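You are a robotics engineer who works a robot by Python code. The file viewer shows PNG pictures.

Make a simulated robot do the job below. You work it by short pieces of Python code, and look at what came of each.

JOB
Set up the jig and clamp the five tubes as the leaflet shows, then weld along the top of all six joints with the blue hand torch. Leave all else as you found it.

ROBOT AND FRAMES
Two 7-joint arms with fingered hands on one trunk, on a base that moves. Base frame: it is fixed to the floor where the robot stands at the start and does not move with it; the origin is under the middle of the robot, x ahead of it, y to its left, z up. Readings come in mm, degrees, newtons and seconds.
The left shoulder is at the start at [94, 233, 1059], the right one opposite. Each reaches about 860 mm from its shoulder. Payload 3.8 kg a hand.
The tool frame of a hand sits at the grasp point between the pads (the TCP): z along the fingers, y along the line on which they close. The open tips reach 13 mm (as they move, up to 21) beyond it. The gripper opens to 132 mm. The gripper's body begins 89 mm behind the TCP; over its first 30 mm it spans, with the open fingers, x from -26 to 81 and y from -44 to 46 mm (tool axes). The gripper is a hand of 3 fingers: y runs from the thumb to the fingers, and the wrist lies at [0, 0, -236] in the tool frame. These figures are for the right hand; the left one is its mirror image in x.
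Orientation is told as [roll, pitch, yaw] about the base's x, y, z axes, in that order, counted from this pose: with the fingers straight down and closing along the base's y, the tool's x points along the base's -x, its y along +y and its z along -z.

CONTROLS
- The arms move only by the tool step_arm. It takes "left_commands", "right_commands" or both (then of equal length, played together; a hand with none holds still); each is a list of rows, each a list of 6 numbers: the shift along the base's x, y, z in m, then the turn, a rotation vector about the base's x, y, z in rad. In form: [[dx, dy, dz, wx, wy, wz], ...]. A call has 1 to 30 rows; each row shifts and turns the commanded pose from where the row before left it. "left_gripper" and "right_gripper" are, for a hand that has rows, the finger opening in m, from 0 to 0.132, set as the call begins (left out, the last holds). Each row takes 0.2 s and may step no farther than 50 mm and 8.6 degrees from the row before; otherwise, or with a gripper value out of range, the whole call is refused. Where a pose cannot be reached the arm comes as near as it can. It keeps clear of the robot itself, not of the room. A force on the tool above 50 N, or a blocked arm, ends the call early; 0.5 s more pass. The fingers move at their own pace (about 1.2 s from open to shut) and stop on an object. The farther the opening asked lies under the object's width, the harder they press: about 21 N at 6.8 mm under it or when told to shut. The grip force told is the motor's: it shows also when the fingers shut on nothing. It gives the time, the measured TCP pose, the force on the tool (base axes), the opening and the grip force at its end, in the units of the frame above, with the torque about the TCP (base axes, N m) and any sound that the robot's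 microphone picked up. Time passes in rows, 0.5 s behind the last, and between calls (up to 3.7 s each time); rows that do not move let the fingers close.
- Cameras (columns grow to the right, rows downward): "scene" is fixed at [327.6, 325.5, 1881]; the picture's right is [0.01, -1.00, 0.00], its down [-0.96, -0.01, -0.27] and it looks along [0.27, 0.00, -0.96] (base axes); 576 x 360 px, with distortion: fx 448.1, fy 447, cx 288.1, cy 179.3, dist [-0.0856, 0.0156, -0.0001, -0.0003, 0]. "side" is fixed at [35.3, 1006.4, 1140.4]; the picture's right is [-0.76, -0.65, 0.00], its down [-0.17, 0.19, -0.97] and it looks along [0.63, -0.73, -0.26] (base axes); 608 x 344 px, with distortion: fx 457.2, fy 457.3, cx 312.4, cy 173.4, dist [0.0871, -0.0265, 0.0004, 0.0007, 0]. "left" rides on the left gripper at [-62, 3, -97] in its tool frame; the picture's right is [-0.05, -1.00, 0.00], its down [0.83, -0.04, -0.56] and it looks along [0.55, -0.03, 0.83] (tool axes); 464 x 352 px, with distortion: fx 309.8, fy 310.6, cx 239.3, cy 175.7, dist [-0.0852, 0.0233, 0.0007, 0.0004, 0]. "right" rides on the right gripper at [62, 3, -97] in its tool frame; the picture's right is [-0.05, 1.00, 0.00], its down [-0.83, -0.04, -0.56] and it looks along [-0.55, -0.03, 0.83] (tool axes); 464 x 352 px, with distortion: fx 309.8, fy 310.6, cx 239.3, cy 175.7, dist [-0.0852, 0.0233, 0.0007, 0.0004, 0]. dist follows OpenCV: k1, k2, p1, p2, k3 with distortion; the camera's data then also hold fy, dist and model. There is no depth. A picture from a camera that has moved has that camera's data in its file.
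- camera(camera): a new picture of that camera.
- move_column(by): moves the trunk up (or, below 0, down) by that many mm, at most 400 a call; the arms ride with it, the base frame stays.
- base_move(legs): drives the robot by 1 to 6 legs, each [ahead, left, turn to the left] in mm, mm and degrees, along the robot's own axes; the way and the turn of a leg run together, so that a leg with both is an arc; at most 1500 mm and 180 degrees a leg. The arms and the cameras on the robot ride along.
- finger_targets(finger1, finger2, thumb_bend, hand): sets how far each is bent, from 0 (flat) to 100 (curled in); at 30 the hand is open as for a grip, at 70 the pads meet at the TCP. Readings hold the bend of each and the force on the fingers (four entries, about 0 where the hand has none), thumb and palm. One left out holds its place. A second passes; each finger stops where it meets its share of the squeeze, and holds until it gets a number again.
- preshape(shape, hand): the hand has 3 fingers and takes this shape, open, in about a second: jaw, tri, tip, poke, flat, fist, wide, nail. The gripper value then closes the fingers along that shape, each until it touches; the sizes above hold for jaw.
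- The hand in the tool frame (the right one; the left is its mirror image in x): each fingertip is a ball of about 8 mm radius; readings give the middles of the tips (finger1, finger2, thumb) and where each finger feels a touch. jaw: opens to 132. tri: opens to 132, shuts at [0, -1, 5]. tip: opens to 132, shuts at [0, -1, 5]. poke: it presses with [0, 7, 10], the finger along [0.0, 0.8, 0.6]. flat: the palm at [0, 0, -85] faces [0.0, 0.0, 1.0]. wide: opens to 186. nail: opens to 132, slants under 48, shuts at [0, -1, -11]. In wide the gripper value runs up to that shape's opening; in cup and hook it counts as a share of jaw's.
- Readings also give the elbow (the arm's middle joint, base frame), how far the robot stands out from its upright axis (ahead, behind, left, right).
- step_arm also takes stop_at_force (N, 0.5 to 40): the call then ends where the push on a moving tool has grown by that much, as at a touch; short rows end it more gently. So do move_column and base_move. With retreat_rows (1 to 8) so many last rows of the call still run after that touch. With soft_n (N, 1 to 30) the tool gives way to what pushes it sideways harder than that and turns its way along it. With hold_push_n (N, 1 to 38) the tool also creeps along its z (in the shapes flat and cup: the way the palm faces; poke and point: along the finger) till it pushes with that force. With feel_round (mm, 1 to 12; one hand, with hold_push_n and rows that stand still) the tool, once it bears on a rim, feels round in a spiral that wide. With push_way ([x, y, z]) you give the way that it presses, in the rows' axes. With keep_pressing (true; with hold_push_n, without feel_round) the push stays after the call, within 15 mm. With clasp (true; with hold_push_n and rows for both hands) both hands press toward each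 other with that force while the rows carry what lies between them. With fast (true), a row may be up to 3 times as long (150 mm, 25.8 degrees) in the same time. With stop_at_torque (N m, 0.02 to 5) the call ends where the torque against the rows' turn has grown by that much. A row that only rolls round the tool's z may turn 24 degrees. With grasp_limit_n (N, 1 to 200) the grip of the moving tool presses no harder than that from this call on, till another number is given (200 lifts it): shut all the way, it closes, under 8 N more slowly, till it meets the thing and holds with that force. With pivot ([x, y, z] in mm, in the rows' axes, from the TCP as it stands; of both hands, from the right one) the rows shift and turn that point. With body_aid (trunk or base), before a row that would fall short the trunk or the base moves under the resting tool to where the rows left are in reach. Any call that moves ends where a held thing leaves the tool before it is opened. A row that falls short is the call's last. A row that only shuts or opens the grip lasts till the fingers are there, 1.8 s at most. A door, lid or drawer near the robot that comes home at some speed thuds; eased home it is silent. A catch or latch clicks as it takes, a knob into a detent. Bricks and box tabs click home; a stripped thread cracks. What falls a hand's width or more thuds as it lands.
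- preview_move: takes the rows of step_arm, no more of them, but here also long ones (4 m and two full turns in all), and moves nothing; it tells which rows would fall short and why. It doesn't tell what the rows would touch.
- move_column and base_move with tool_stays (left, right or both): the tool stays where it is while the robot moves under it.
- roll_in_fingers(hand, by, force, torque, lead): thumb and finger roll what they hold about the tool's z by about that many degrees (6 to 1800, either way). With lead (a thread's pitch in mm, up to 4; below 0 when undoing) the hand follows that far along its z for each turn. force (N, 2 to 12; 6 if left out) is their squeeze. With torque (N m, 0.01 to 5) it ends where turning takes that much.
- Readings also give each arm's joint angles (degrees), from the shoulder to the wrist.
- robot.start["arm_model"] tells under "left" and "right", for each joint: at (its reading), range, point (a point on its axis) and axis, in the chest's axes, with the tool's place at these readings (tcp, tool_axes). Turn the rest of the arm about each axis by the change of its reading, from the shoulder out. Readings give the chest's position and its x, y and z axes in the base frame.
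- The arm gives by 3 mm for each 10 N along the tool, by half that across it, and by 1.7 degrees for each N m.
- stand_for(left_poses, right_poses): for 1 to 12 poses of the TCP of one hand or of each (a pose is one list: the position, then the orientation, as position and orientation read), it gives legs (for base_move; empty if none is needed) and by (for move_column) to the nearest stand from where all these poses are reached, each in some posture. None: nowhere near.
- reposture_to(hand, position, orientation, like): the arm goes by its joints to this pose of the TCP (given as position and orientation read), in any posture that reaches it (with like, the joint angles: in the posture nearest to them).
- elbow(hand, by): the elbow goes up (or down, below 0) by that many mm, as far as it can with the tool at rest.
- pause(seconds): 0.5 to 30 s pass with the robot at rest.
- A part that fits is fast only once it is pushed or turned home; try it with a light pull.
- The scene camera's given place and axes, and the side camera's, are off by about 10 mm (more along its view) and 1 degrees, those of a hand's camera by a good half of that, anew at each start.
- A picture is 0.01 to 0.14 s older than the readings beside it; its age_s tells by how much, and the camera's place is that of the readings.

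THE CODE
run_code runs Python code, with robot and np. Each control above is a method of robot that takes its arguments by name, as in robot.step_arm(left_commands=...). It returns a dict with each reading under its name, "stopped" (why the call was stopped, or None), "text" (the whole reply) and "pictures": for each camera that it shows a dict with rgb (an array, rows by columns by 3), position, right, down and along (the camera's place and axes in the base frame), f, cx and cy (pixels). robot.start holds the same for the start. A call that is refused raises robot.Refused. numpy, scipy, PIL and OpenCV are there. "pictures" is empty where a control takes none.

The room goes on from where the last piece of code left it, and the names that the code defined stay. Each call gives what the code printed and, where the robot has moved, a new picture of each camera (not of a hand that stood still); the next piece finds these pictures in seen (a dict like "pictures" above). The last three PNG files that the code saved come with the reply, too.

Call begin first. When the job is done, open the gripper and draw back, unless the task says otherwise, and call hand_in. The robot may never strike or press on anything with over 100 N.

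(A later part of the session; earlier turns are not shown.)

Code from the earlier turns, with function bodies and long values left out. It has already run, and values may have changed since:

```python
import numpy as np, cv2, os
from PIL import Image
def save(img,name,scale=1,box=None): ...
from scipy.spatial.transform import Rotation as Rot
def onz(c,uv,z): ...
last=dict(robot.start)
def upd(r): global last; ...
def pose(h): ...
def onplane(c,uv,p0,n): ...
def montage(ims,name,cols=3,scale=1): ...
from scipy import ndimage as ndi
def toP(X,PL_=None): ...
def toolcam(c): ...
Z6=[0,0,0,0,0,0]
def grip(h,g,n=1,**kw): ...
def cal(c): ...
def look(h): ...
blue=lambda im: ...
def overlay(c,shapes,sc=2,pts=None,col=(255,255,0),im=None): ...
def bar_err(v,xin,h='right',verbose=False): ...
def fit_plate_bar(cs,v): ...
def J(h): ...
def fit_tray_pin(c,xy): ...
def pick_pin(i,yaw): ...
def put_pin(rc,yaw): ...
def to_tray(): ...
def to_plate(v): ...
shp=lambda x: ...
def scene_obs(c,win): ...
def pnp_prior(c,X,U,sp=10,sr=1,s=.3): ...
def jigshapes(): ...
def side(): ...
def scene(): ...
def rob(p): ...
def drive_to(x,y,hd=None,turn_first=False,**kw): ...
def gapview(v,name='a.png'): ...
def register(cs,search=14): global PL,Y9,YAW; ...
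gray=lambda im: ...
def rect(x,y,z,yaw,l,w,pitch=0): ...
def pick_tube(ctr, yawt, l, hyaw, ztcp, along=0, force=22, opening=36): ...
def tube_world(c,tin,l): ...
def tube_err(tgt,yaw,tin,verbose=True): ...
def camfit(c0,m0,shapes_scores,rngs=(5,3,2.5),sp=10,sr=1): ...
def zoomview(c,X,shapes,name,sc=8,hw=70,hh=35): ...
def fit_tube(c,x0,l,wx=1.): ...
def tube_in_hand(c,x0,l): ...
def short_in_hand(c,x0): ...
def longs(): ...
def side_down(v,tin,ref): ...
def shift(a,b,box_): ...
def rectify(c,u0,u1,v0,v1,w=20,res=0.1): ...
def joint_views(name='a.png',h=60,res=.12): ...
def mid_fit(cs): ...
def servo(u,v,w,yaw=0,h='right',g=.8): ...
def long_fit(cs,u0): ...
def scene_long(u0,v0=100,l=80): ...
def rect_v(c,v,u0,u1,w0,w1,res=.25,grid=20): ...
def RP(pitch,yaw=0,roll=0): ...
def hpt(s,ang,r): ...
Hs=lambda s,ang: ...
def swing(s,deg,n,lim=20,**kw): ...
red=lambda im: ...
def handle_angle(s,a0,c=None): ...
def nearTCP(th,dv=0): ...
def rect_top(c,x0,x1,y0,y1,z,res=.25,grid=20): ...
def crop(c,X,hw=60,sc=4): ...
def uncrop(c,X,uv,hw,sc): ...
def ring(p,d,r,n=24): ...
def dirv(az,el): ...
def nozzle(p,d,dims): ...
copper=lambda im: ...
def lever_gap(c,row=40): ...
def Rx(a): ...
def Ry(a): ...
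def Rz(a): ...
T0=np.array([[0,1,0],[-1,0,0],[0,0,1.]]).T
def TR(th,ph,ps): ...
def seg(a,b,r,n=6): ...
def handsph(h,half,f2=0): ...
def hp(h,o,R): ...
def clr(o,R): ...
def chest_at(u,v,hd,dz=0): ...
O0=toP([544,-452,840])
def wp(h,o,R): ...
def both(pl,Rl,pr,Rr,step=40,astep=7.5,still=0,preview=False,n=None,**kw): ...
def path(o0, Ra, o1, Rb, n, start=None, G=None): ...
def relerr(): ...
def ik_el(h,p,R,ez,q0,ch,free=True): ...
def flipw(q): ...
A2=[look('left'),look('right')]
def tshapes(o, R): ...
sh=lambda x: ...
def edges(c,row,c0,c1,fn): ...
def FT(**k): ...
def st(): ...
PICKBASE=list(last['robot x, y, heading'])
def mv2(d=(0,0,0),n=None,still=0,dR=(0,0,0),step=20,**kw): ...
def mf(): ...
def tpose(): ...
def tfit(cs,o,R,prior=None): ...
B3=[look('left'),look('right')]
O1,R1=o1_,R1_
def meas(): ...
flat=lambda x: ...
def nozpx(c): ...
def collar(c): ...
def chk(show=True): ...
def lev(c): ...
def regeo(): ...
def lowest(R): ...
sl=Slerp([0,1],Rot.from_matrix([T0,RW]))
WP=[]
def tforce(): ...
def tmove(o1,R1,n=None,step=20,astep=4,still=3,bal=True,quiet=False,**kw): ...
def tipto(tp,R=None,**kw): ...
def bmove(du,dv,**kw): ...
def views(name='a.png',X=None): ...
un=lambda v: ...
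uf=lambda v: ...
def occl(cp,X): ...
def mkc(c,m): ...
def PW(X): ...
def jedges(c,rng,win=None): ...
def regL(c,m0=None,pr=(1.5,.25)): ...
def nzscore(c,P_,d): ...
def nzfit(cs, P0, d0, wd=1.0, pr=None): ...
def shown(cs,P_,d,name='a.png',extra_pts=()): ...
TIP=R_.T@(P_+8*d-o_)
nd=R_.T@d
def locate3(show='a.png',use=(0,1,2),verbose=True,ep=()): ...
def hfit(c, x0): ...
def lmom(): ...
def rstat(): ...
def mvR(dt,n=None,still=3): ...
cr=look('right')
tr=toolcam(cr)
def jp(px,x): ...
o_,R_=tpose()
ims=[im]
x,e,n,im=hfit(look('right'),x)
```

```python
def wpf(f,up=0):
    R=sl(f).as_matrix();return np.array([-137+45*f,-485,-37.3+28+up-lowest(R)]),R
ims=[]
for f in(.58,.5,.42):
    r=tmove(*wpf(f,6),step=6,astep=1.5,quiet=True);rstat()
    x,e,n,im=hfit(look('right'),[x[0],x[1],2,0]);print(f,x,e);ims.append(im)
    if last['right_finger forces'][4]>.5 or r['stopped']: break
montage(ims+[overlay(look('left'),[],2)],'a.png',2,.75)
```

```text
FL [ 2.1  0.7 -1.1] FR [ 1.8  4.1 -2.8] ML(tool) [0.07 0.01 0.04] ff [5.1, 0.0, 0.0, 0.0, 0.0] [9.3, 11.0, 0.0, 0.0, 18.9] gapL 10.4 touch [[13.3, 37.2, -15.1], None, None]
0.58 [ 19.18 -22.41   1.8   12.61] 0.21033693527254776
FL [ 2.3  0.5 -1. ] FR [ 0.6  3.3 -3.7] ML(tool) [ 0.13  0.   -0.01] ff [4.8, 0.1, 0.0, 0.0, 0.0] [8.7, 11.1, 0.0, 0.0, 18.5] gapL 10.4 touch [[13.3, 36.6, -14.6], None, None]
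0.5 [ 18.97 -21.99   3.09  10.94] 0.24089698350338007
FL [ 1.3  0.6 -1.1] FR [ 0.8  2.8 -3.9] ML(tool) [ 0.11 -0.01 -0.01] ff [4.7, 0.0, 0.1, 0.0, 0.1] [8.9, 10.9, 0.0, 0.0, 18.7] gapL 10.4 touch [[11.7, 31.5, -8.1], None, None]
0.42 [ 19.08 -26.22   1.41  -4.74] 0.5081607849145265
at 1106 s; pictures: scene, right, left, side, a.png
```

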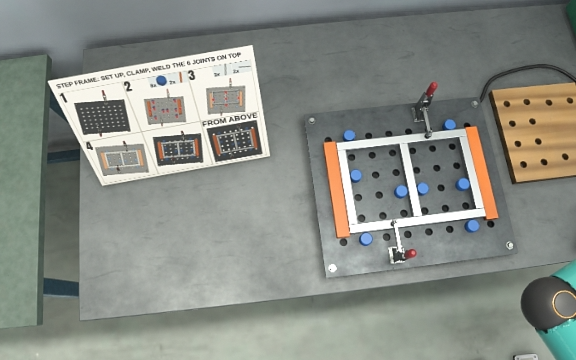

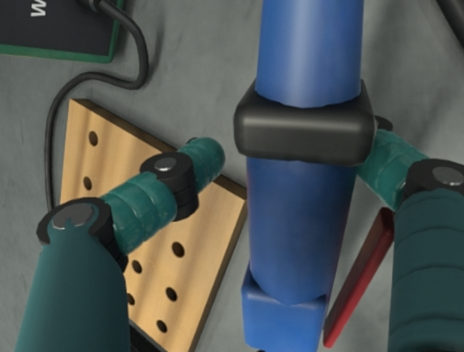

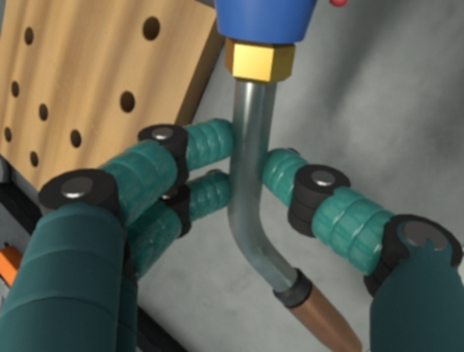

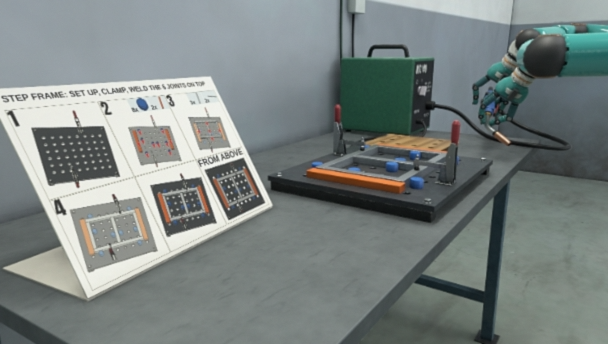

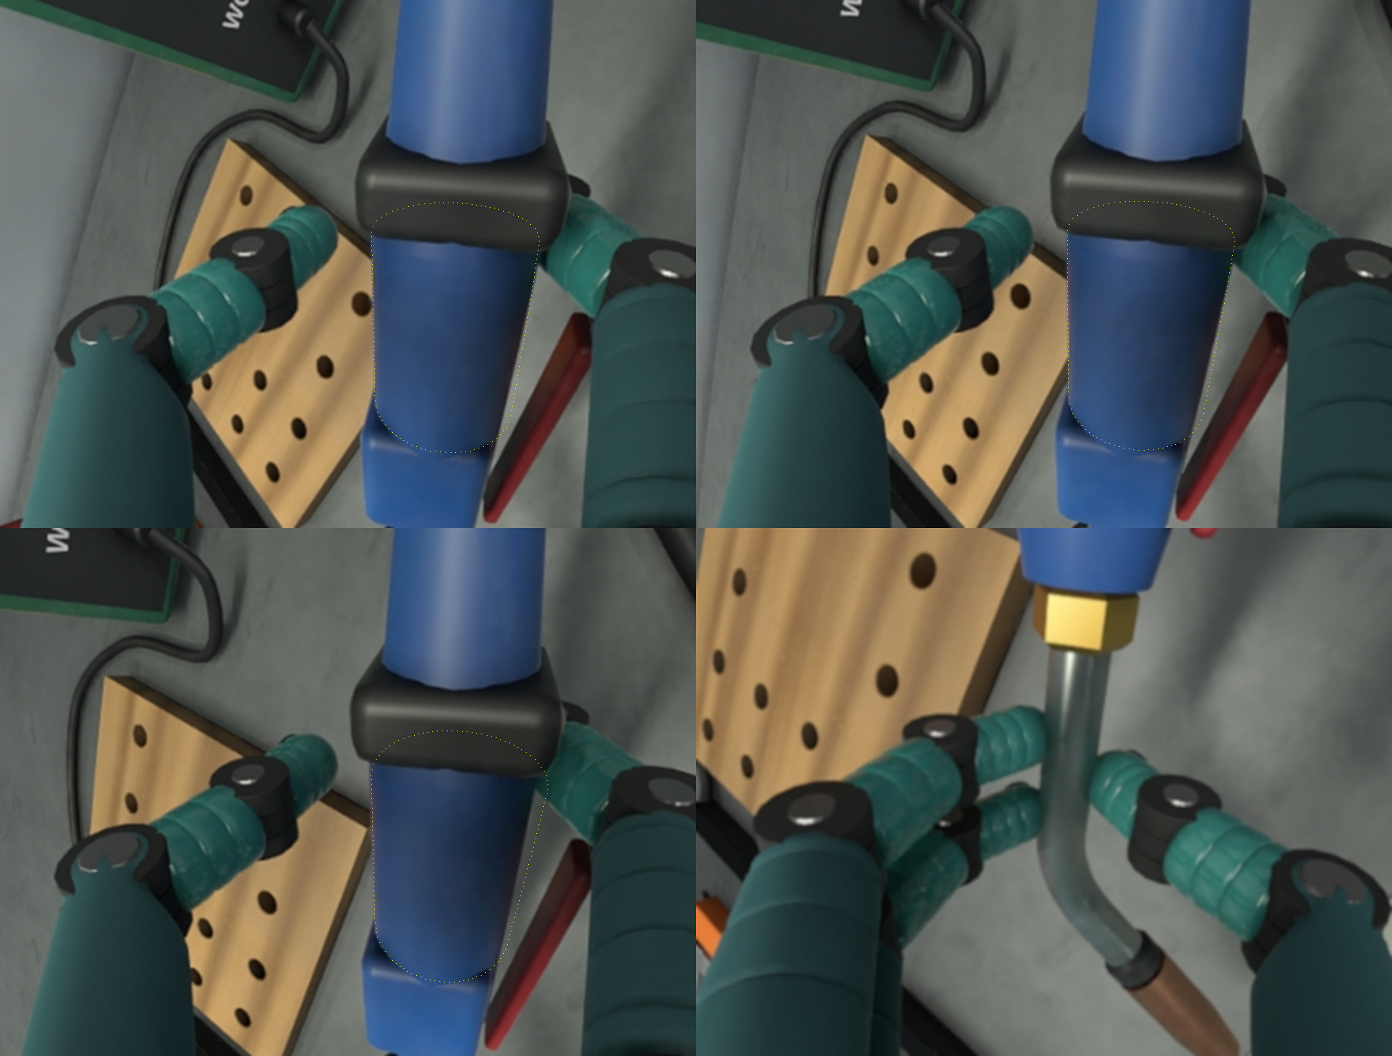

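```python
ims=[]
for f in(.33,.25,.17,.08):
    r=tmove(*wpf(f,6),step=6,astep=1.5,quiet=True);rstat()
    cl,cr=look('left'),look('right');print(f,nozpx(cl));ims.append(cr['rgb'])
    if last['right_finger forces'][4]>.5 or r['stopped']: break
montage(ims+[cl['rgb']],'a.png',3)
```

```text
FL [ 1.7  0.3 -1.5] FR [-0.6  2.6 -4.6] ML(tool) [ 0.06 -0.03  0.01] ff [4.6, 0.0, 0.0, 0.0, 0.0] [9.3, 10.4, 0.0, 0.0, 18.2] gapL 10.3 touch [[12.7, 31.7, -8.1], None, None]
0.33 [ 327.9  323.1 2092. ]
FL [ 1.2  0.2 -2. ] FR [ 0.6  1.6 -4.6] ML(tool) [ 0.07  0.01 -0.01] ff [4.3, 0.0, 0.0, 0.0, 0.0] [9.6, 10.6, 0.0, 0.0, 19.4] gapL 10.8 touch [[12.4, 31.4, -8.2], None, None]
0.25 [ 327.4  324.9 2069. ]
FL [ 1.1  0.  -2.1] FR [-0.1  1.9 -4.7] ML(tool) [ 0.06  0.03 -0.07] ff [4.1, 0.0, 0.1, 0.0, 0.0] [10.3, 10.1, 0.0, 0.0, 19.1] gapL 10.8 touch [[12.1, 30.2, -7.1], None, None]
0.17 [ 329.9  324.4 2121. ]
FL [-0.9 -0.3 -2.8] FR [0.9 0.6 0.2] ML(tool) [ 0.08  0.06 -0.13] ff [3.6, 0.0, 0.1, 0.0, 2.1] [10.9, 8.5, 0.1, 0.0, 18.5] gapL 10.8 touch [[10.9, 22.1, 3.3], None, [1.1, -8.5, 0.9]]
0.08 [ 339.   324.4 2109. ]
at 1114 s; pictures: scene, right, left, side, a.png
```

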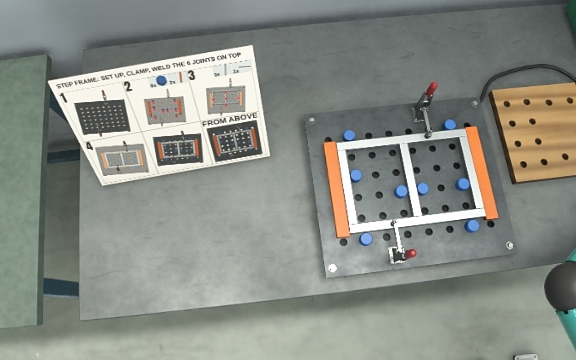

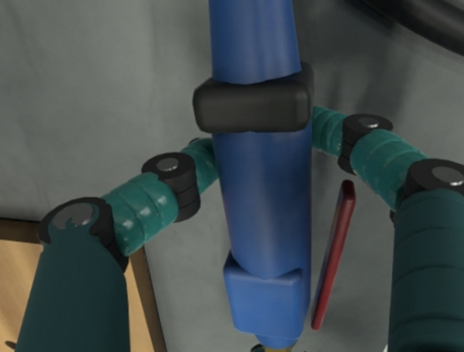

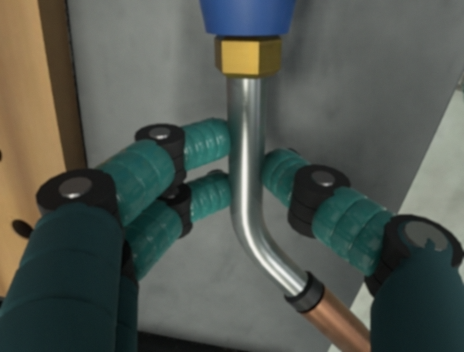

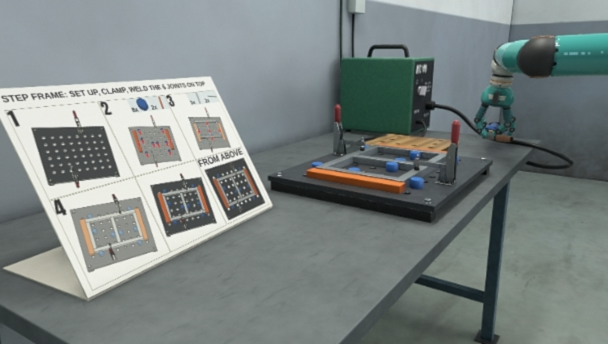

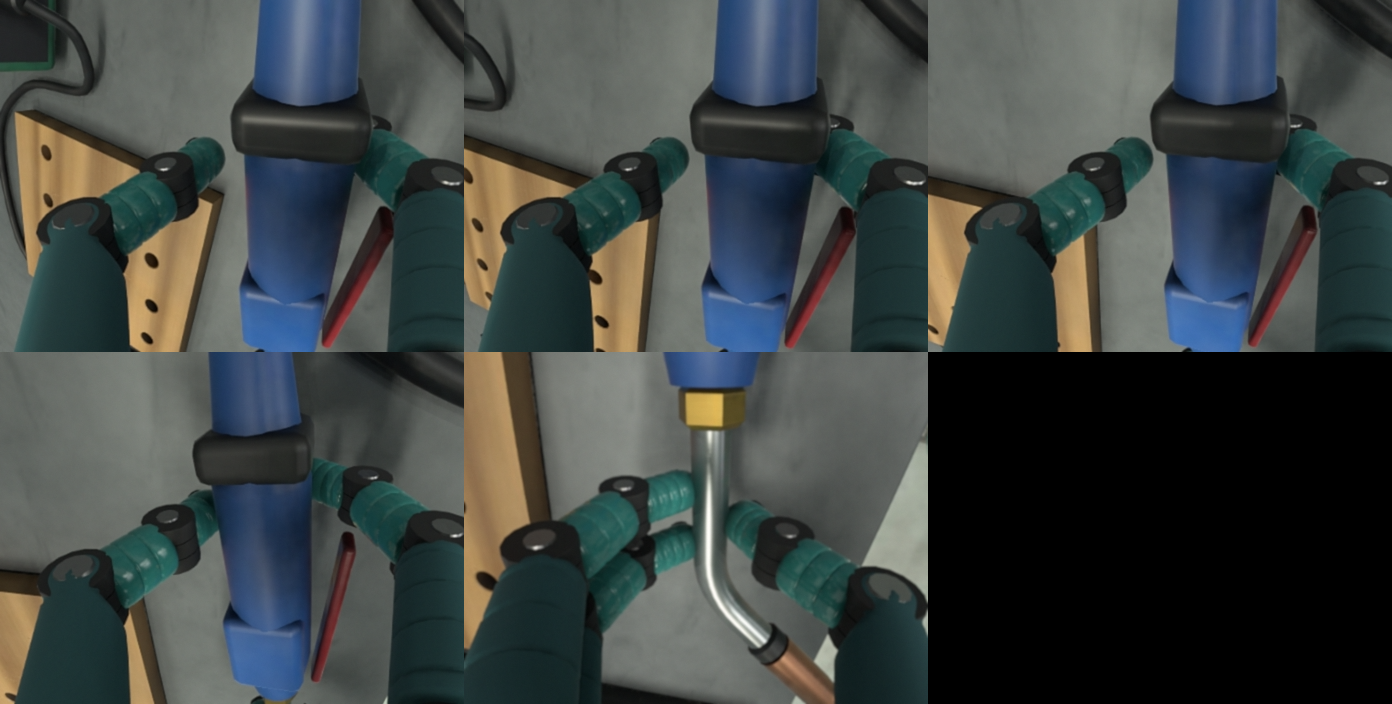

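```python
upd(robot.pause(seconds=1));rstat();print(mf(),pose('left')[0],pose('right')[0],last['right_fingertips'])
cr=look('right');x,e,n,im=hfit(cr,[6,-6,-5,10]);print(x,e)
save(side()['rgb'],'b.png',4,(380,60,608,240));Image.fromarray(im).save('a.png')
```

```text
FL [-0.6 -0.2 -2.4] FR [0.8 0.6 0.1] ML(tool) [ 0.03  0.02 -0.15] ff [3.5, 0.2, 0.0, 0.1, 2.1] [11.1, 8.5, 0.1, 0.1, 18.5] gapL 10.8 touch [[11.1, 23.8, 3.0], None, [0.9, -8.5, 0.5]]
(array([ 0.53, -0.6 , -2.38]), array([-0.74,  0.63,  0.03])) [ 540.5 -418.1  883.6] [ 585.4 -558.6  874.9] [[12.3, 27.7, 5.8], [-12.5, 60.0, 6.2], [0.5, -15.0, 3.2]]
[ 8.14 -6.62 -6.26  5.74] 0.35834482135881074
at 1115 s; pictures: scene, side, b.png, a.png
```

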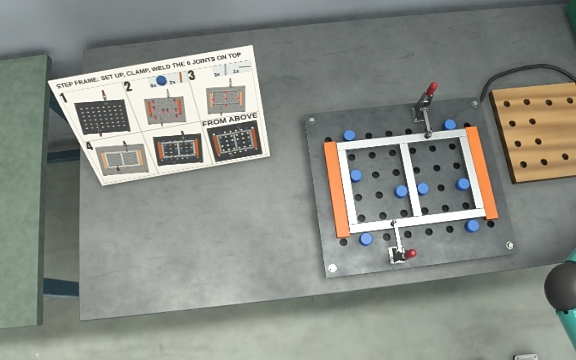

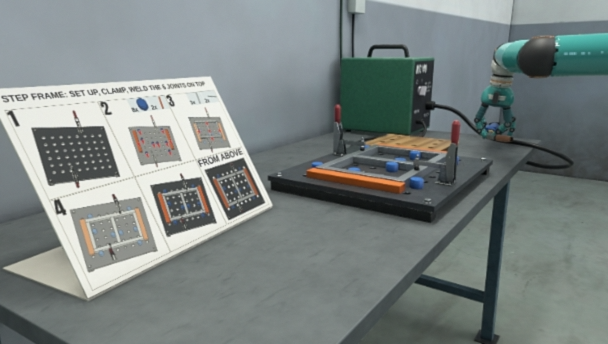

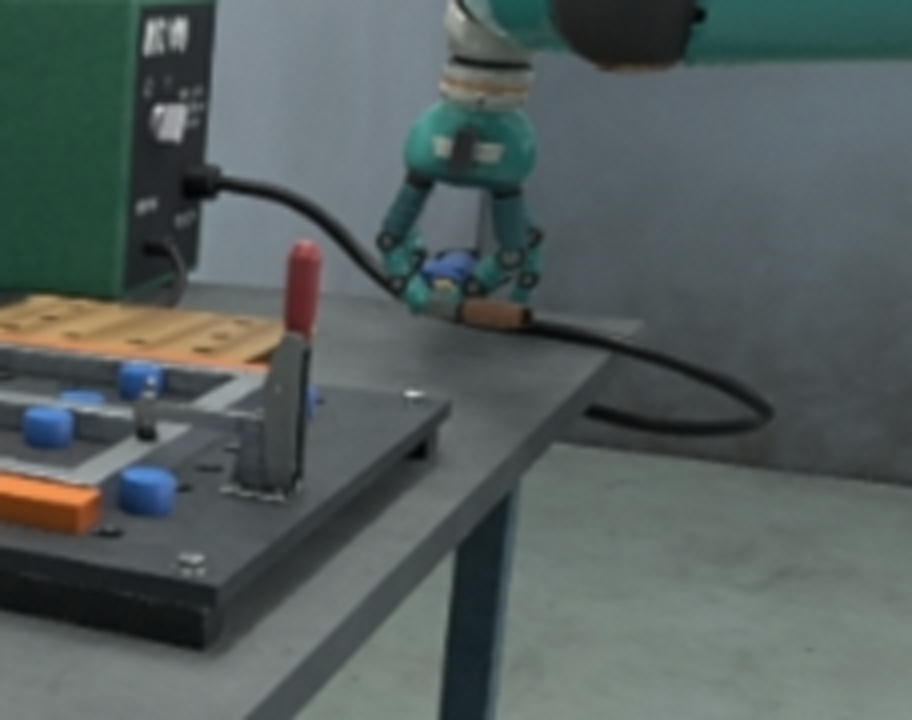

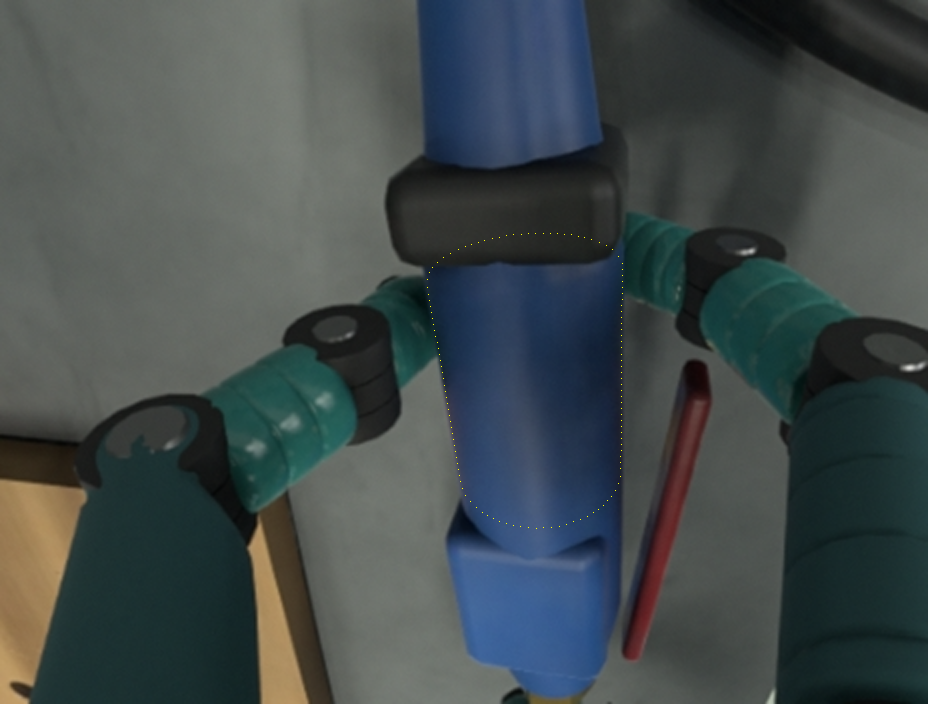

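```python
# follow the handle with the right hand (it moved -11 y, +15 z in the tool frame)
mvR([9,0,0],n=4) if False else None
mvR([0,7,-9],n=6)
regeo()
r=tmove(wpf(0,30)[0]+[0,0,0],T0,step=5,astep=1.5);rstat();print(last['right_fingertips'])
cr=look('right');x,e,n,im=hfit(cr,[8,-6,0,0]);print(x,e)
save(side()['rgb'],'b.png',4,(380,60,608,240));montage([im,overlay(look('left'),[],2)],'a.png',2,.75)
```

```text
FL [ 0.2  0.  -1.9] FR [-0.5  0.3 -4.2] ML(tool) [ 0.03  0.04 -0.06] ff [3.6, 0.0, 0.0, 0.1, 2.6] [10.8, 8.2, 0.1, 0.0, 18.6] gapL 10.8 touch [[11.2, 23.1, 2.8], None, [0.2, -9.7, 0.8]]
[-111.05  -12.44   -7.41]
o [-138.2 -485.3   42.8] tip [-207.7 -342.8   49.2] rel [-0.1  0.6 -0.5] FL [ 0.   0.  -1.7] FR [-0.2 -0.3 -4.2] sum [ 0.3 -0.1 -5.8] None  [3.1, 0.1, 0.1, 0.1, 3.0] [11.1, 8.2, 0.0, 0.1, 18.6]
FL [ 0.   0.  -1.7] FR [-0.2 -0.3 -4.2] ML(tool) [ 0.02 -0.01 -0.07] ff [3.1, 0.1, 0.1, 0.1, 3.0] [11.1, 8.2, 0.0, 0.1, 18.6] gapL 10.8 touch [[10.5, 22.5, 3.7], None, [-0.1, -9.6, 1.2]]
[[12.3, 27.7, 5.8], [-12.5, 60.0, 6.2], [-0.1, -15.6, 3.6]]
[ 7.67 -4.97 -1.33  4.66] 0.2698523864697413
at 1120 s; pictures: scene, right, left, side, b.png, a.png
```

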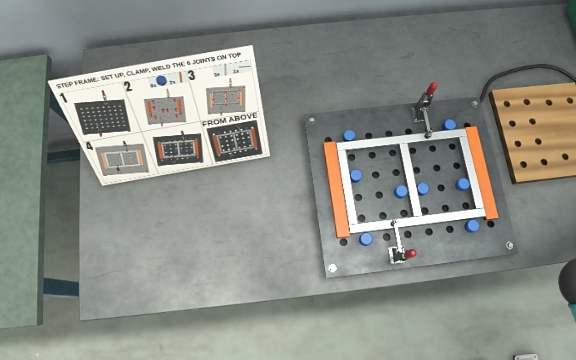

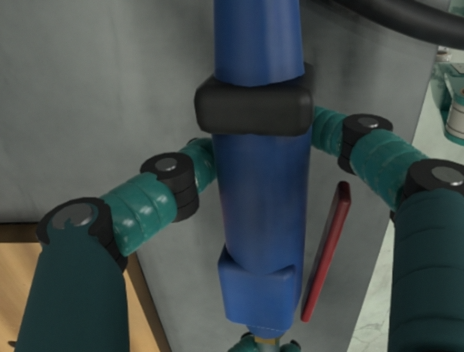

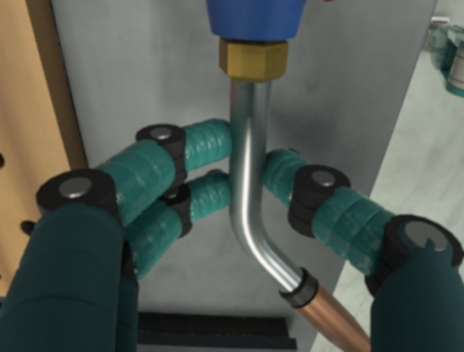

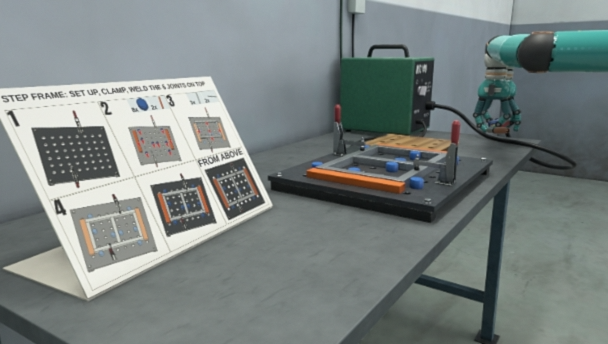

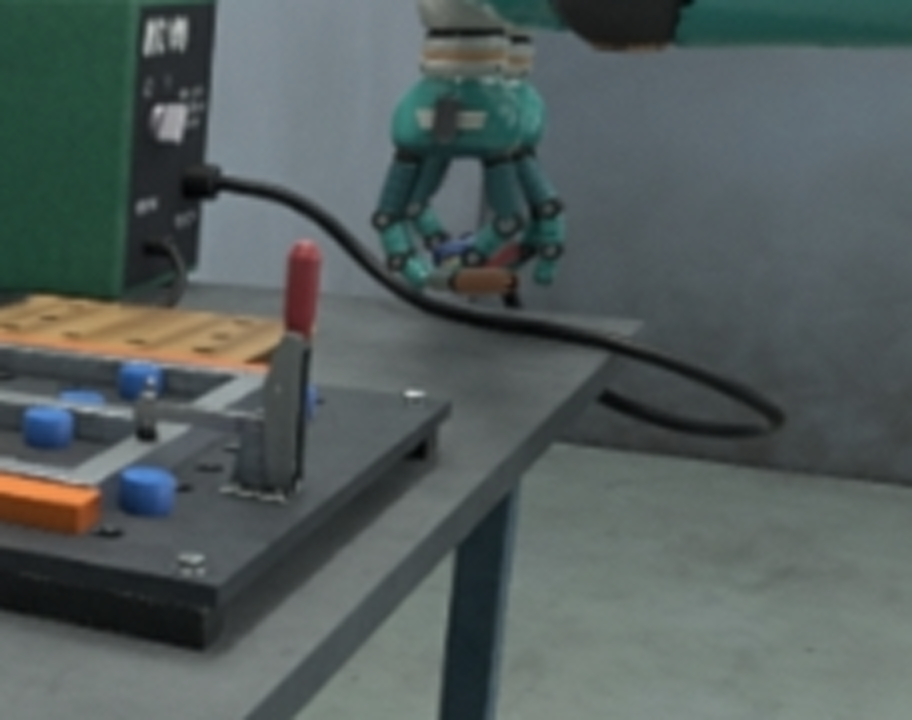

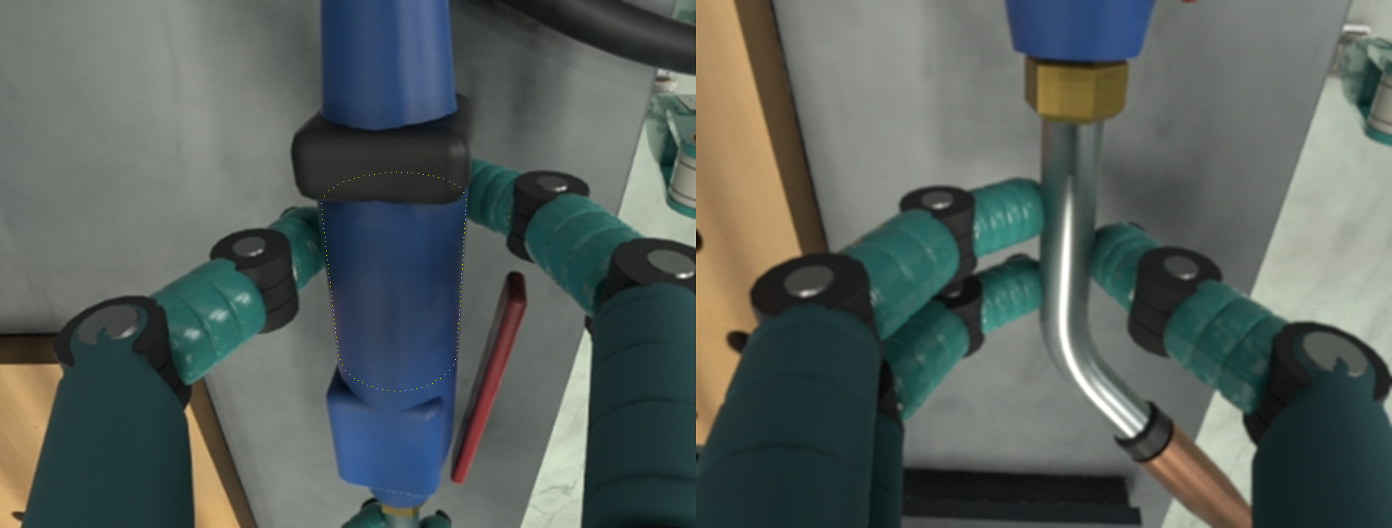

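```python
r=tmove(np.array([-137,-412,25]),T0,step=8);rstat()
r=tmove(np.array([-137,-412,2]),T0,step=4);rstat();print(pose('left')[0],pose('right')[0])
for k in range(10):
    r=mv2((0,0,-2),n=2,still=3);fl,fr=mf();print(fl,fr,pose('left')[0][2],pose('right')[0][2],last['right_finger forces'][:5])
    if fr[2]>-1.2: break
save(side()['rgb'],'b.png',4,(380,60,608,240));save(np.hstack([look('left')['rgb'],look('right')['rgb']]),'a.png',1.5)
```

```text
o [-136.8 -412.1   25. ] tip [-205.4 -269.1   30.3] rel [0.4 0.6 1. ] FL [-0.8  0.4 -2.6] FR [-0.1 -0.  -3.3] sum [-0.3 -0.9 -5.9] None  [2.7, 0.0, 0.0, 0.0, 2.9] [10.9, 8.2, 0.0, 0.0, 18.3]
FL [-0.8  0.4 -2.6] FR [-0.1 -0.  -3.3] ML(tool) [ 0.03  0.02 -0.06] ff [2.7, 0.0, 0.0, 0.0, 2.9] [10.9, 8.2, 0.0, 0.0, 18.3] gapL 10.8 touch [[10.8, 22.0, 3.3], None, [-0.1, -8.5, 0.5]]
o [-137.2 -410.8    1.4] tip [-206.7 -268.2    6.7] rel [ 0.5  2.1 -1. ] FL [-0.1 -0.2 -2.8] FR [ 0.1 -0.5 -2.6] sum [ 0.7  0.1 -5.3] None  [2.6, 0.0, 0.0, 0.0, 3.0] [11.1, 8.0, 0.0, 0.0, 18.8]
FL [-0.1 -0.2 -2.8] FR [ 0.1 -0.5 -2.6] ML(tool) [ 0.02  0.04 -0.06] ff [2.6, 0.0, 0.0, 0.0, 3.0] [11.1, 8.0, 0.0, 0.0, 18.8] gapL 11.0 touch [[11.0, 22.1, 2.9], None, [-0.6, -8.9, 0.7]]
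[ 532.1 -343.7  861.1] [ 560.  -486.8  851.7]
[-0.43 -0.44 -3.06] [ 0.55 -0.28 -2.45] 859.6 850.5 [2.6, 0.0, 0.0, 0.0, 3.1]
[ 0.03 -0.2  -2.85] [ 0.37 -0.21 -2.56] 858.2 849.1 [2.6, 0.0, 0.0, 0.1, 2.9]
[-0.24 -0.26 -3.23] [ 0.89 -0.48 -2.43] 856.4 846.3 [2.5, 0.0, 0.1, 0.0, 2.9]
[ 0.1  -0.35 -3.04] [ 0.46  0.31 -2.26] 854.0 844.2 [2.5, 0.0, 0.0, 0.1, 2.8]
[ 0.15 -0.29 -3.38] [ 0.35 -0.09 -2.41] 851.5 842.7 [2.6, 0.0, 0.0, 0.0, 3.0]
[ 0.13 -0.2  -3.2 ] [ 0.22 -0.13 -2.36] 851.6 840.8 [2.6, 0.0, 0.0, 0.0, 3.0]
[-0.27 -0.5  -3.25] [ 0.51 -0.08 -2.5 ] 847.1 838.8 [2.5, 0.0, 0.0, 0.1, 2.9]
[-0.08 -0.33 -3.28] [ 0.2   0.16 -2.02] 846.6 836.9 [2.4, 0.1, 0.0, 0.0, 3.0]
[-0.59  0.56 -1.39] [ 0.39 -0.46 -1.31] 843.0 835.5 [2.4, 0.0, 0.0, 0.1, 2.5]
[-0.89  0.27  0.91] [-0.31 -0.16  2.64] 843.2 835.8 [4.7, 0.1, 0.1, 0.0, 2.4]
at 1136 s; pictures: scene, right, left, side, b.png, a.png
```

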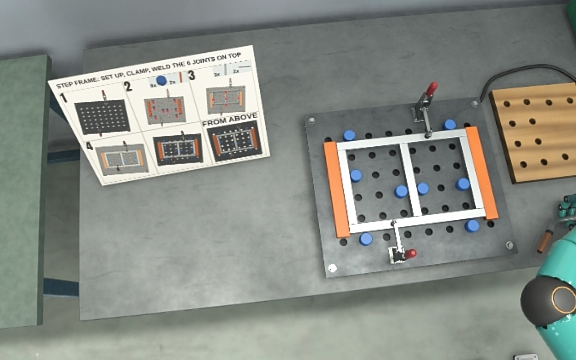

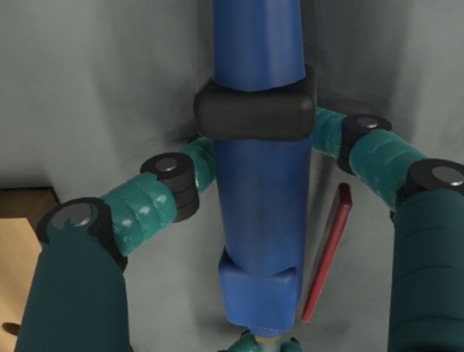

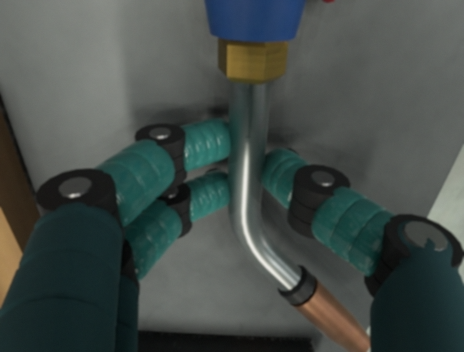

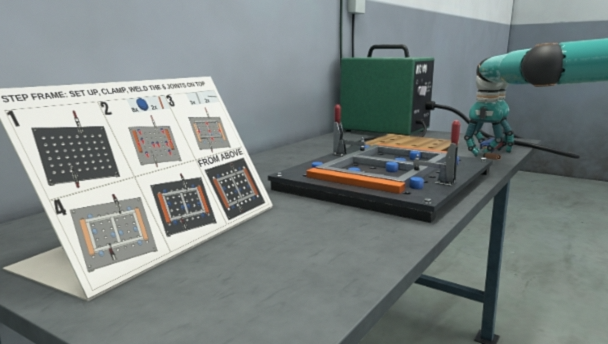

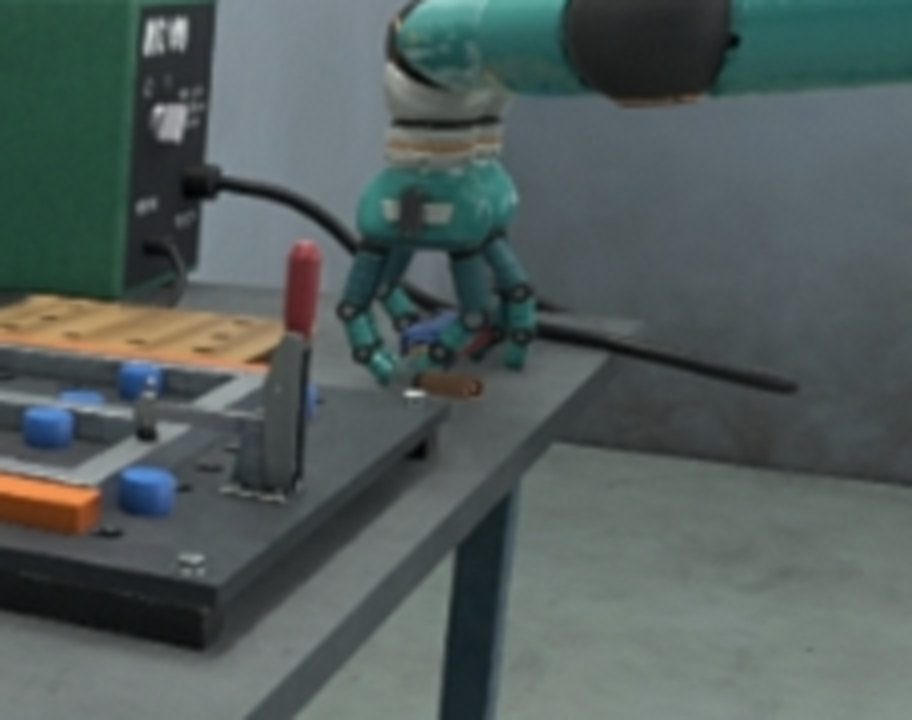

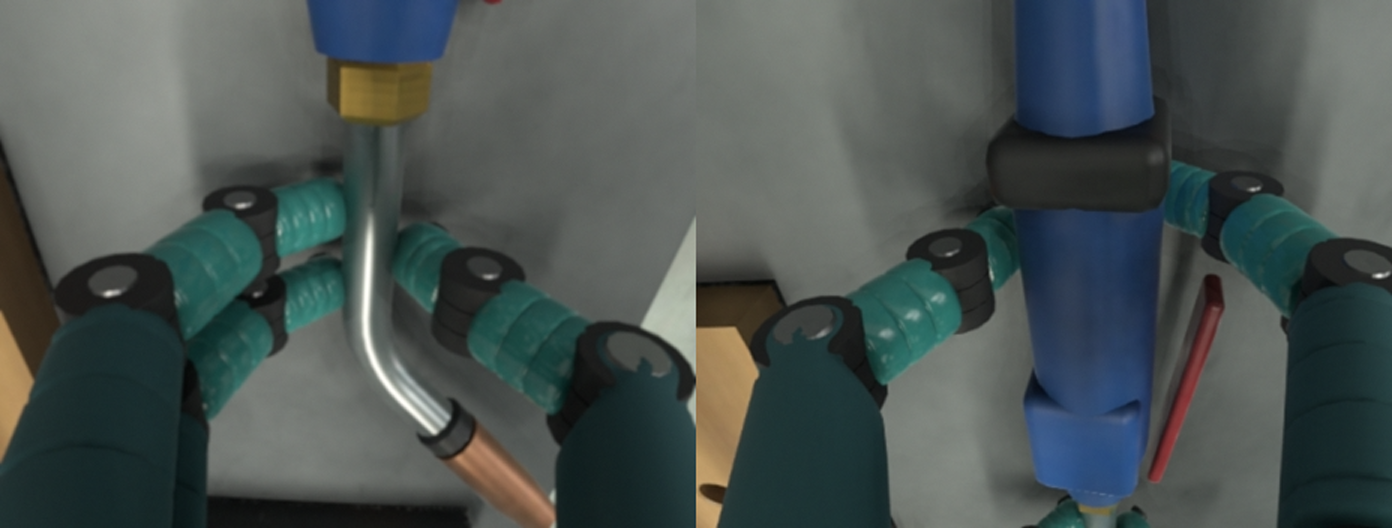

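```python
r=upd(robot.step_arm(right_commands=[[0,0,.004,0,0,0]]*4+[Z6]*4,right_gripper=.1));st()
r=upd(robot.step_arm(left_commands=[[0,0,.001,0,0,0]]*3+[Z6]*3,left_gripper=.04));st()
TIPw,ndw=TIP.copy(),nd.copy()
TIP=np.array([142.7,71.3,0]);nd=np.array([np.cos(np.radians(44.5)),np.sin(np.radians(44.5)),0])
GH={'left':(np.array([35,0,4.5]),np.diag([1.,-1,-1])),'right':(np.array([-109,0,3.]),np.diag([-1.,1,-1]))}
Og=np.array([-137,-411,-17.76]);o=Og+[0,0,65]
both(*wp('left',o,T0),*wp('right',o,T0),still=2,step=15,left_gripper=.06)
B5=[look('left'),look('right')]
a=tfit(B5,Og,T0,prior=flat);a=tfit(B5,a[0],a[1],prior=flat);print(a[0],a[2:],np.degrees(Rot.from_matrix(a[1]@T0.T).as_rotvec()))
O3=a[0]+2.7*a[1][:,0];R3=a[1]
montage([overlay(c,tshapes(O3,R3),2) for c in B5],'a.png',2,.75)
```

```text
t 1138.2 bend [40.0, 32.0, 38.0] ff [0.0, 0.0, 0.0, 0.1, 0.0, 0.1] tips [[12.3, 57.6, 4.8], [-12.3, 69.5, 7.1], [-0.8, -58.8, 4.0]] 
   FR [0.5, -0.7, -0.1] [-0.02, 0.02, 0.02] FL [-0.5, 0.8, 0.2] [0.04, -0.03, 0.09] gapL 10.2 20.6 [9.8, 7.3, 0.1, 0.0, 18.3, 0.1]
t 1139.6 bend [40.0, 40.0, 39.0] ff [0.0, 0.0, 0.0, 0.0, 0.0, 0.1] tips [[12.3, 57.6, 4.8], [-11.5, 58.6, 5.7], [-0.8, -58.8, 4.0]] 
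   FR [0.4, 0.7, -0.1] [0.02, 0.0, -0.04] FL [-0.9, -0.2, -0.4] [-0.02, -0.02, -0.02] gapL 41.7 0.2 [0.1, 0.0, 0.1, 0.0, 0.1, 0.0]
err [3.8 1.5] None 
[-144.86 -406.96  -17.77] (array([-2.53, -0.29, -0.01, -0.  , -0.  ,  1.33]), np.float64(0.7181686165885156), 195) [ 0.   -0.    6.01]
at 1141 s; pictures: scene, right, left, side, a.png
```

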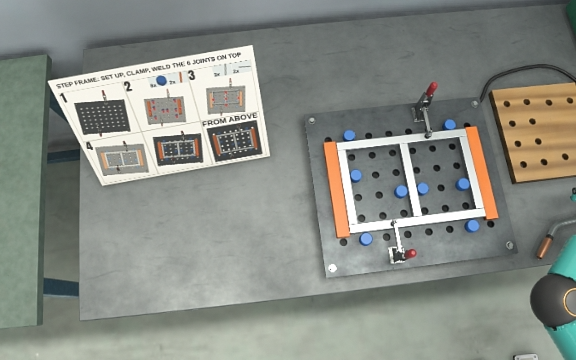

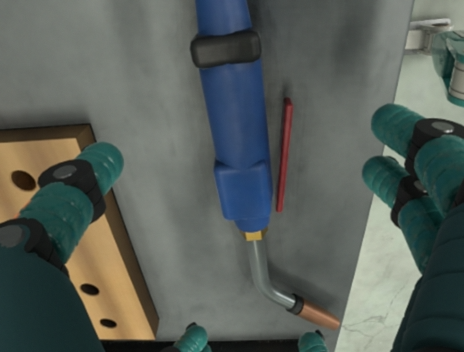

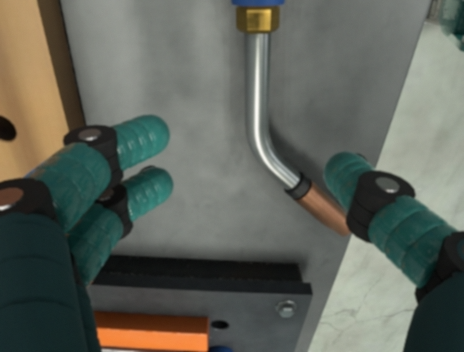

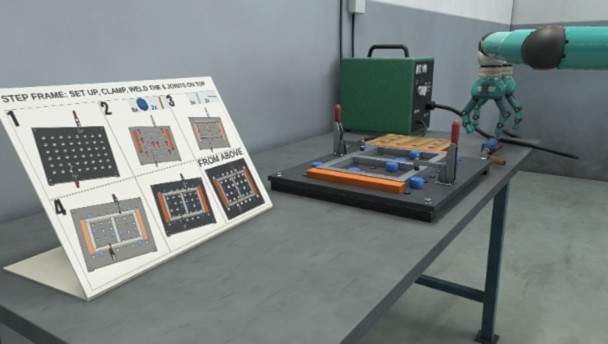

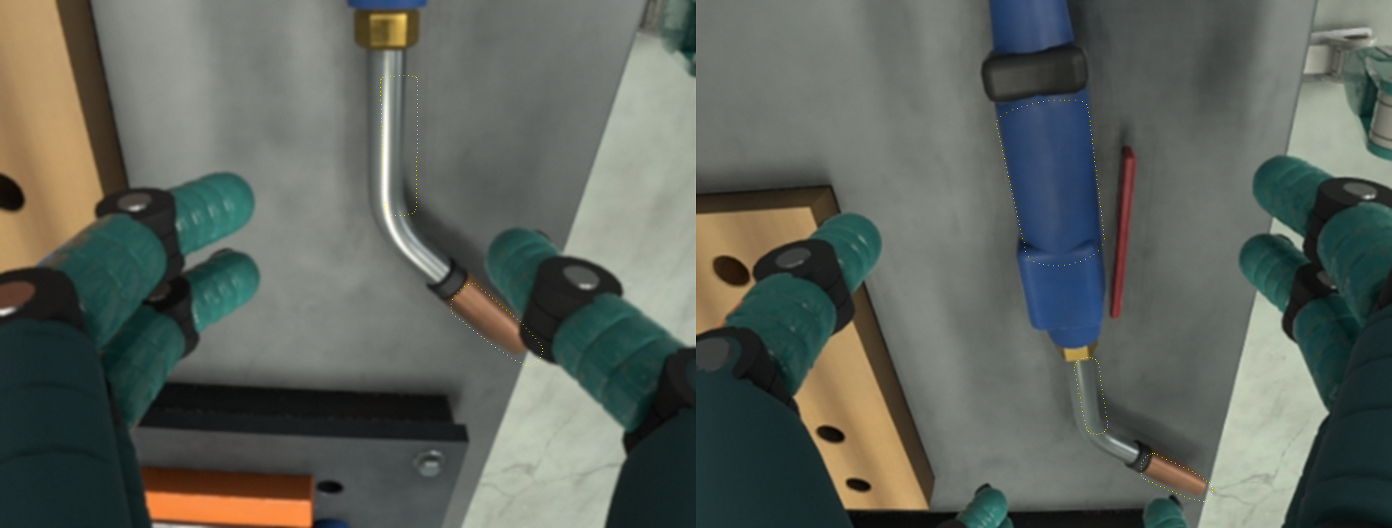

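```python
def nutpx(c):
    im=c['rgb'].astype(float);m=(im[...,1]-im[...,2]>22)&(im[...,0]>im[...,1]);m[130:]=0;m[:,:190]=0;m[:,320:]=0
    m=ndi.binary_fill_holes(ndi.binary_closing(m,iterations=2));l,n=ndi.label(m);k=np.argmax(ndi.sum(m,l,range(1,n+1)))+1;ys,xs=np.nonzero(l==k)
    return np.array([(xs.min()+xs.max())/2,(ys.min()+ys.max())/2])
def colpx(c):
    im=c['rgb'].astype(float);b=blue(im)>18;b[:,330:]=0;b[:,:150]=0;w=b[:160].sum(1)
    rows=np.nonzero(w[15:140]<15)[0]+15;r0,r1=rows.min(),rows.max()
    return np.array([np.mean([np.nonzero(b[r0-6])[0].mean(),np.nonzero(b[r1+8])[0].mean()]),(r0+r1)/2])
def lmk(cs): return toP(onz(cs[0],nutpx(cs[0]),842)),toP(onz(cs[1],colpx(cs[1]),853))
ref=[(p-O0)@T0 for p in lmk(A2)];print(ref,[(p-O1)@R1 for p in lmk(B3)])
def fit2(cs):
    n_,c_=lmk(cs);yw=np.degrees(np.arctan2(*(n_-c_)[1::-1]))-90-np.degrees(np.arctan2(*(ref[0]-ref[1])[1::-1]));R=Rz(yw)@T0
    o=(n_+c_)/2-R@(ref[0]+ref[1])/2;o[2]=-17.76;return o,R,yw
O3,R3,yw=fit2(B5);print(O3,yw)
o=O3+[0,0,65]
both(*wp('left',o,R3),*wp('right',o,R3),still=2,step=15)
B5=[look('left'),look('right')];O3,R3,yw=fit2(B5);print(O3,yw,tfit(B5,O3,R3)[2:])
montage([overlay(c,tshapes(O3,R3),2) for c in B5],'a.png',2,.75)
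```

```text
[array([-6.4 ,  1.39,  2.  ]), array([-139.69,    0.77,   13.  ])] [array([-5.18,  1.91,  2.  ]), array([-139.45,    0.71,   13.01])]
[-138.77 -412.31  -17.76] 3.5281555227289463
err [2.6 1.9] None 
[-140.23 -412.69  -17.76] 4.832347089773203 (array([ 0.35, -3.33, -1.68,  0.25,  2.13, -0.22]), np.float64(0.29098749792211437), 186)
at 1142 s; pictures: scene, right, left, side, a.png
```

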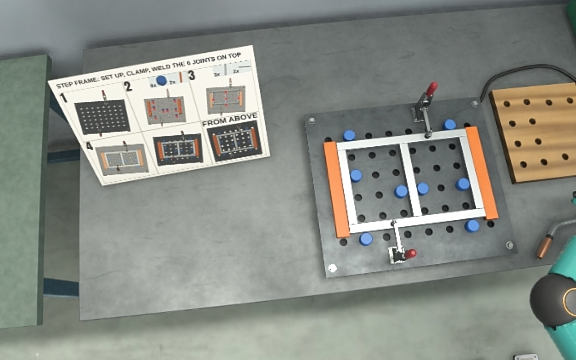

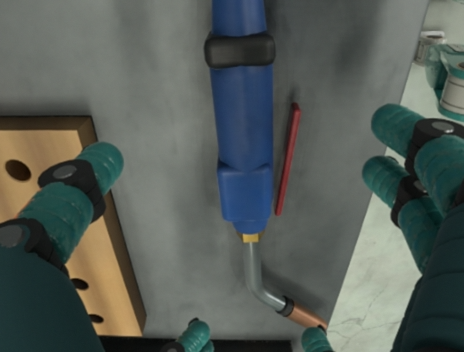

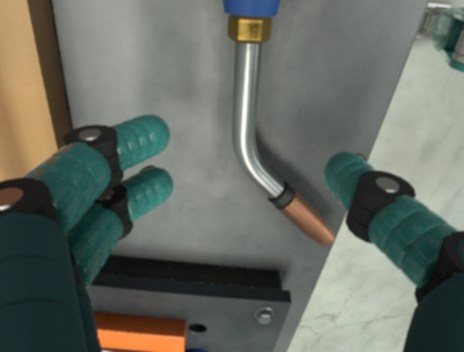

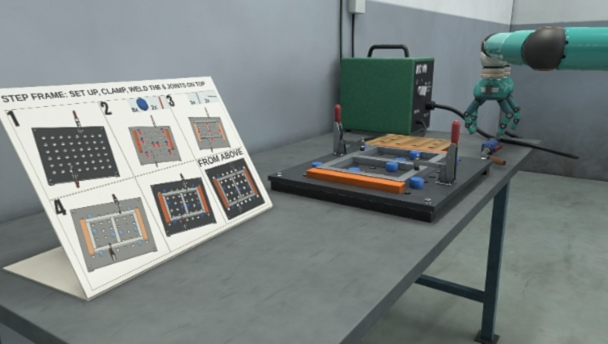

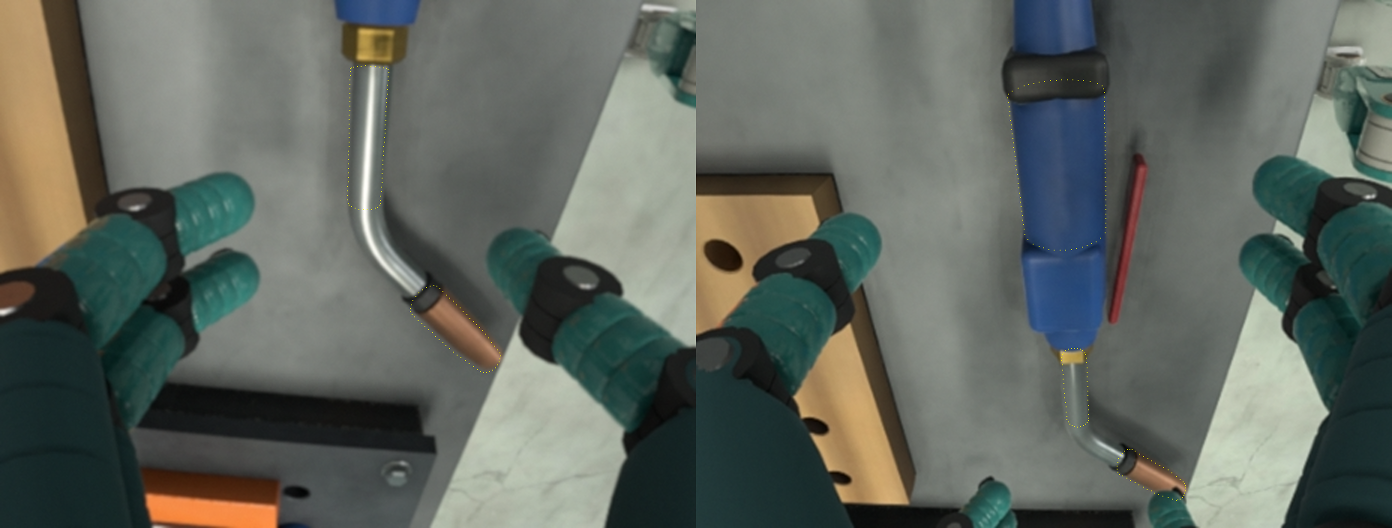

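```python
GH={'left':(np.array([34.5,-0.4,1.9]),np.diag([1.,-1,-1])),'right':(np.array([-105.5,0.3,-0.3]),np.diag([-1.,1,-1]))}
FT(finger1=55,finger2=45,thumb_bend=55)
o=O3+[0,0,25]
both(*wp('left',o,R3),*wp('right',o,R3),step=15,still=1,left_gripper=.035)
both(*wp('left',O3,R3),*wp('right',O3,R3),step=4,still=2,stop_at_force=4)
r=grip('left',20,n=3)
cl=look('left');cr=look('right');tl=toolcam(cl);tr=toolcam(cr);print(cl['ftcp'][0],cr['ftcp'][0],nutpx(cl),collar(cr));meas()
```

```text
t 1143.2 bend [55.0, 45.0, 55.0] ff [0.0, 0.0, 0.0, 0.0, 0.0, 0.0] tips [[12.3, 32.7, 4.8], [-12.0, 50.0, 5.9], [0.0, -34.6, 4.3]] 
   FR [0.1, -0.2, -0.1] [0.02, 0.04, 0.01] FL [-0.5, -0.1, 0.4] [0.02, -0.03, 0.0] gapL 59.9 0.0 [0.0, 0.0, 0.1, 0.0, 0.0, 0.0]
err [2.4 0.5] None 
err [1.6 0.6] None 
[ 526.06 -347.28  843.42] [ 552.65 -483.72  839.77] [257.5  60.5] [ 61.7 109.7 194.7 279.3 206.4 282.8]
R 20 [194.7 279.3] [50.93  0.54 -0.23] 26.5
R 125 [194.1 288.1] [15.01  0.12 -0.23] 34.9
R 160 [198.9 286. ] [-0.16 -0.05 -0.23] 34.6
R 220 [206.4 282.8] [-32.02  -0.49  -0.23] 34.9
at 1148 s; pictures: scene, right, left, side, a.png
```

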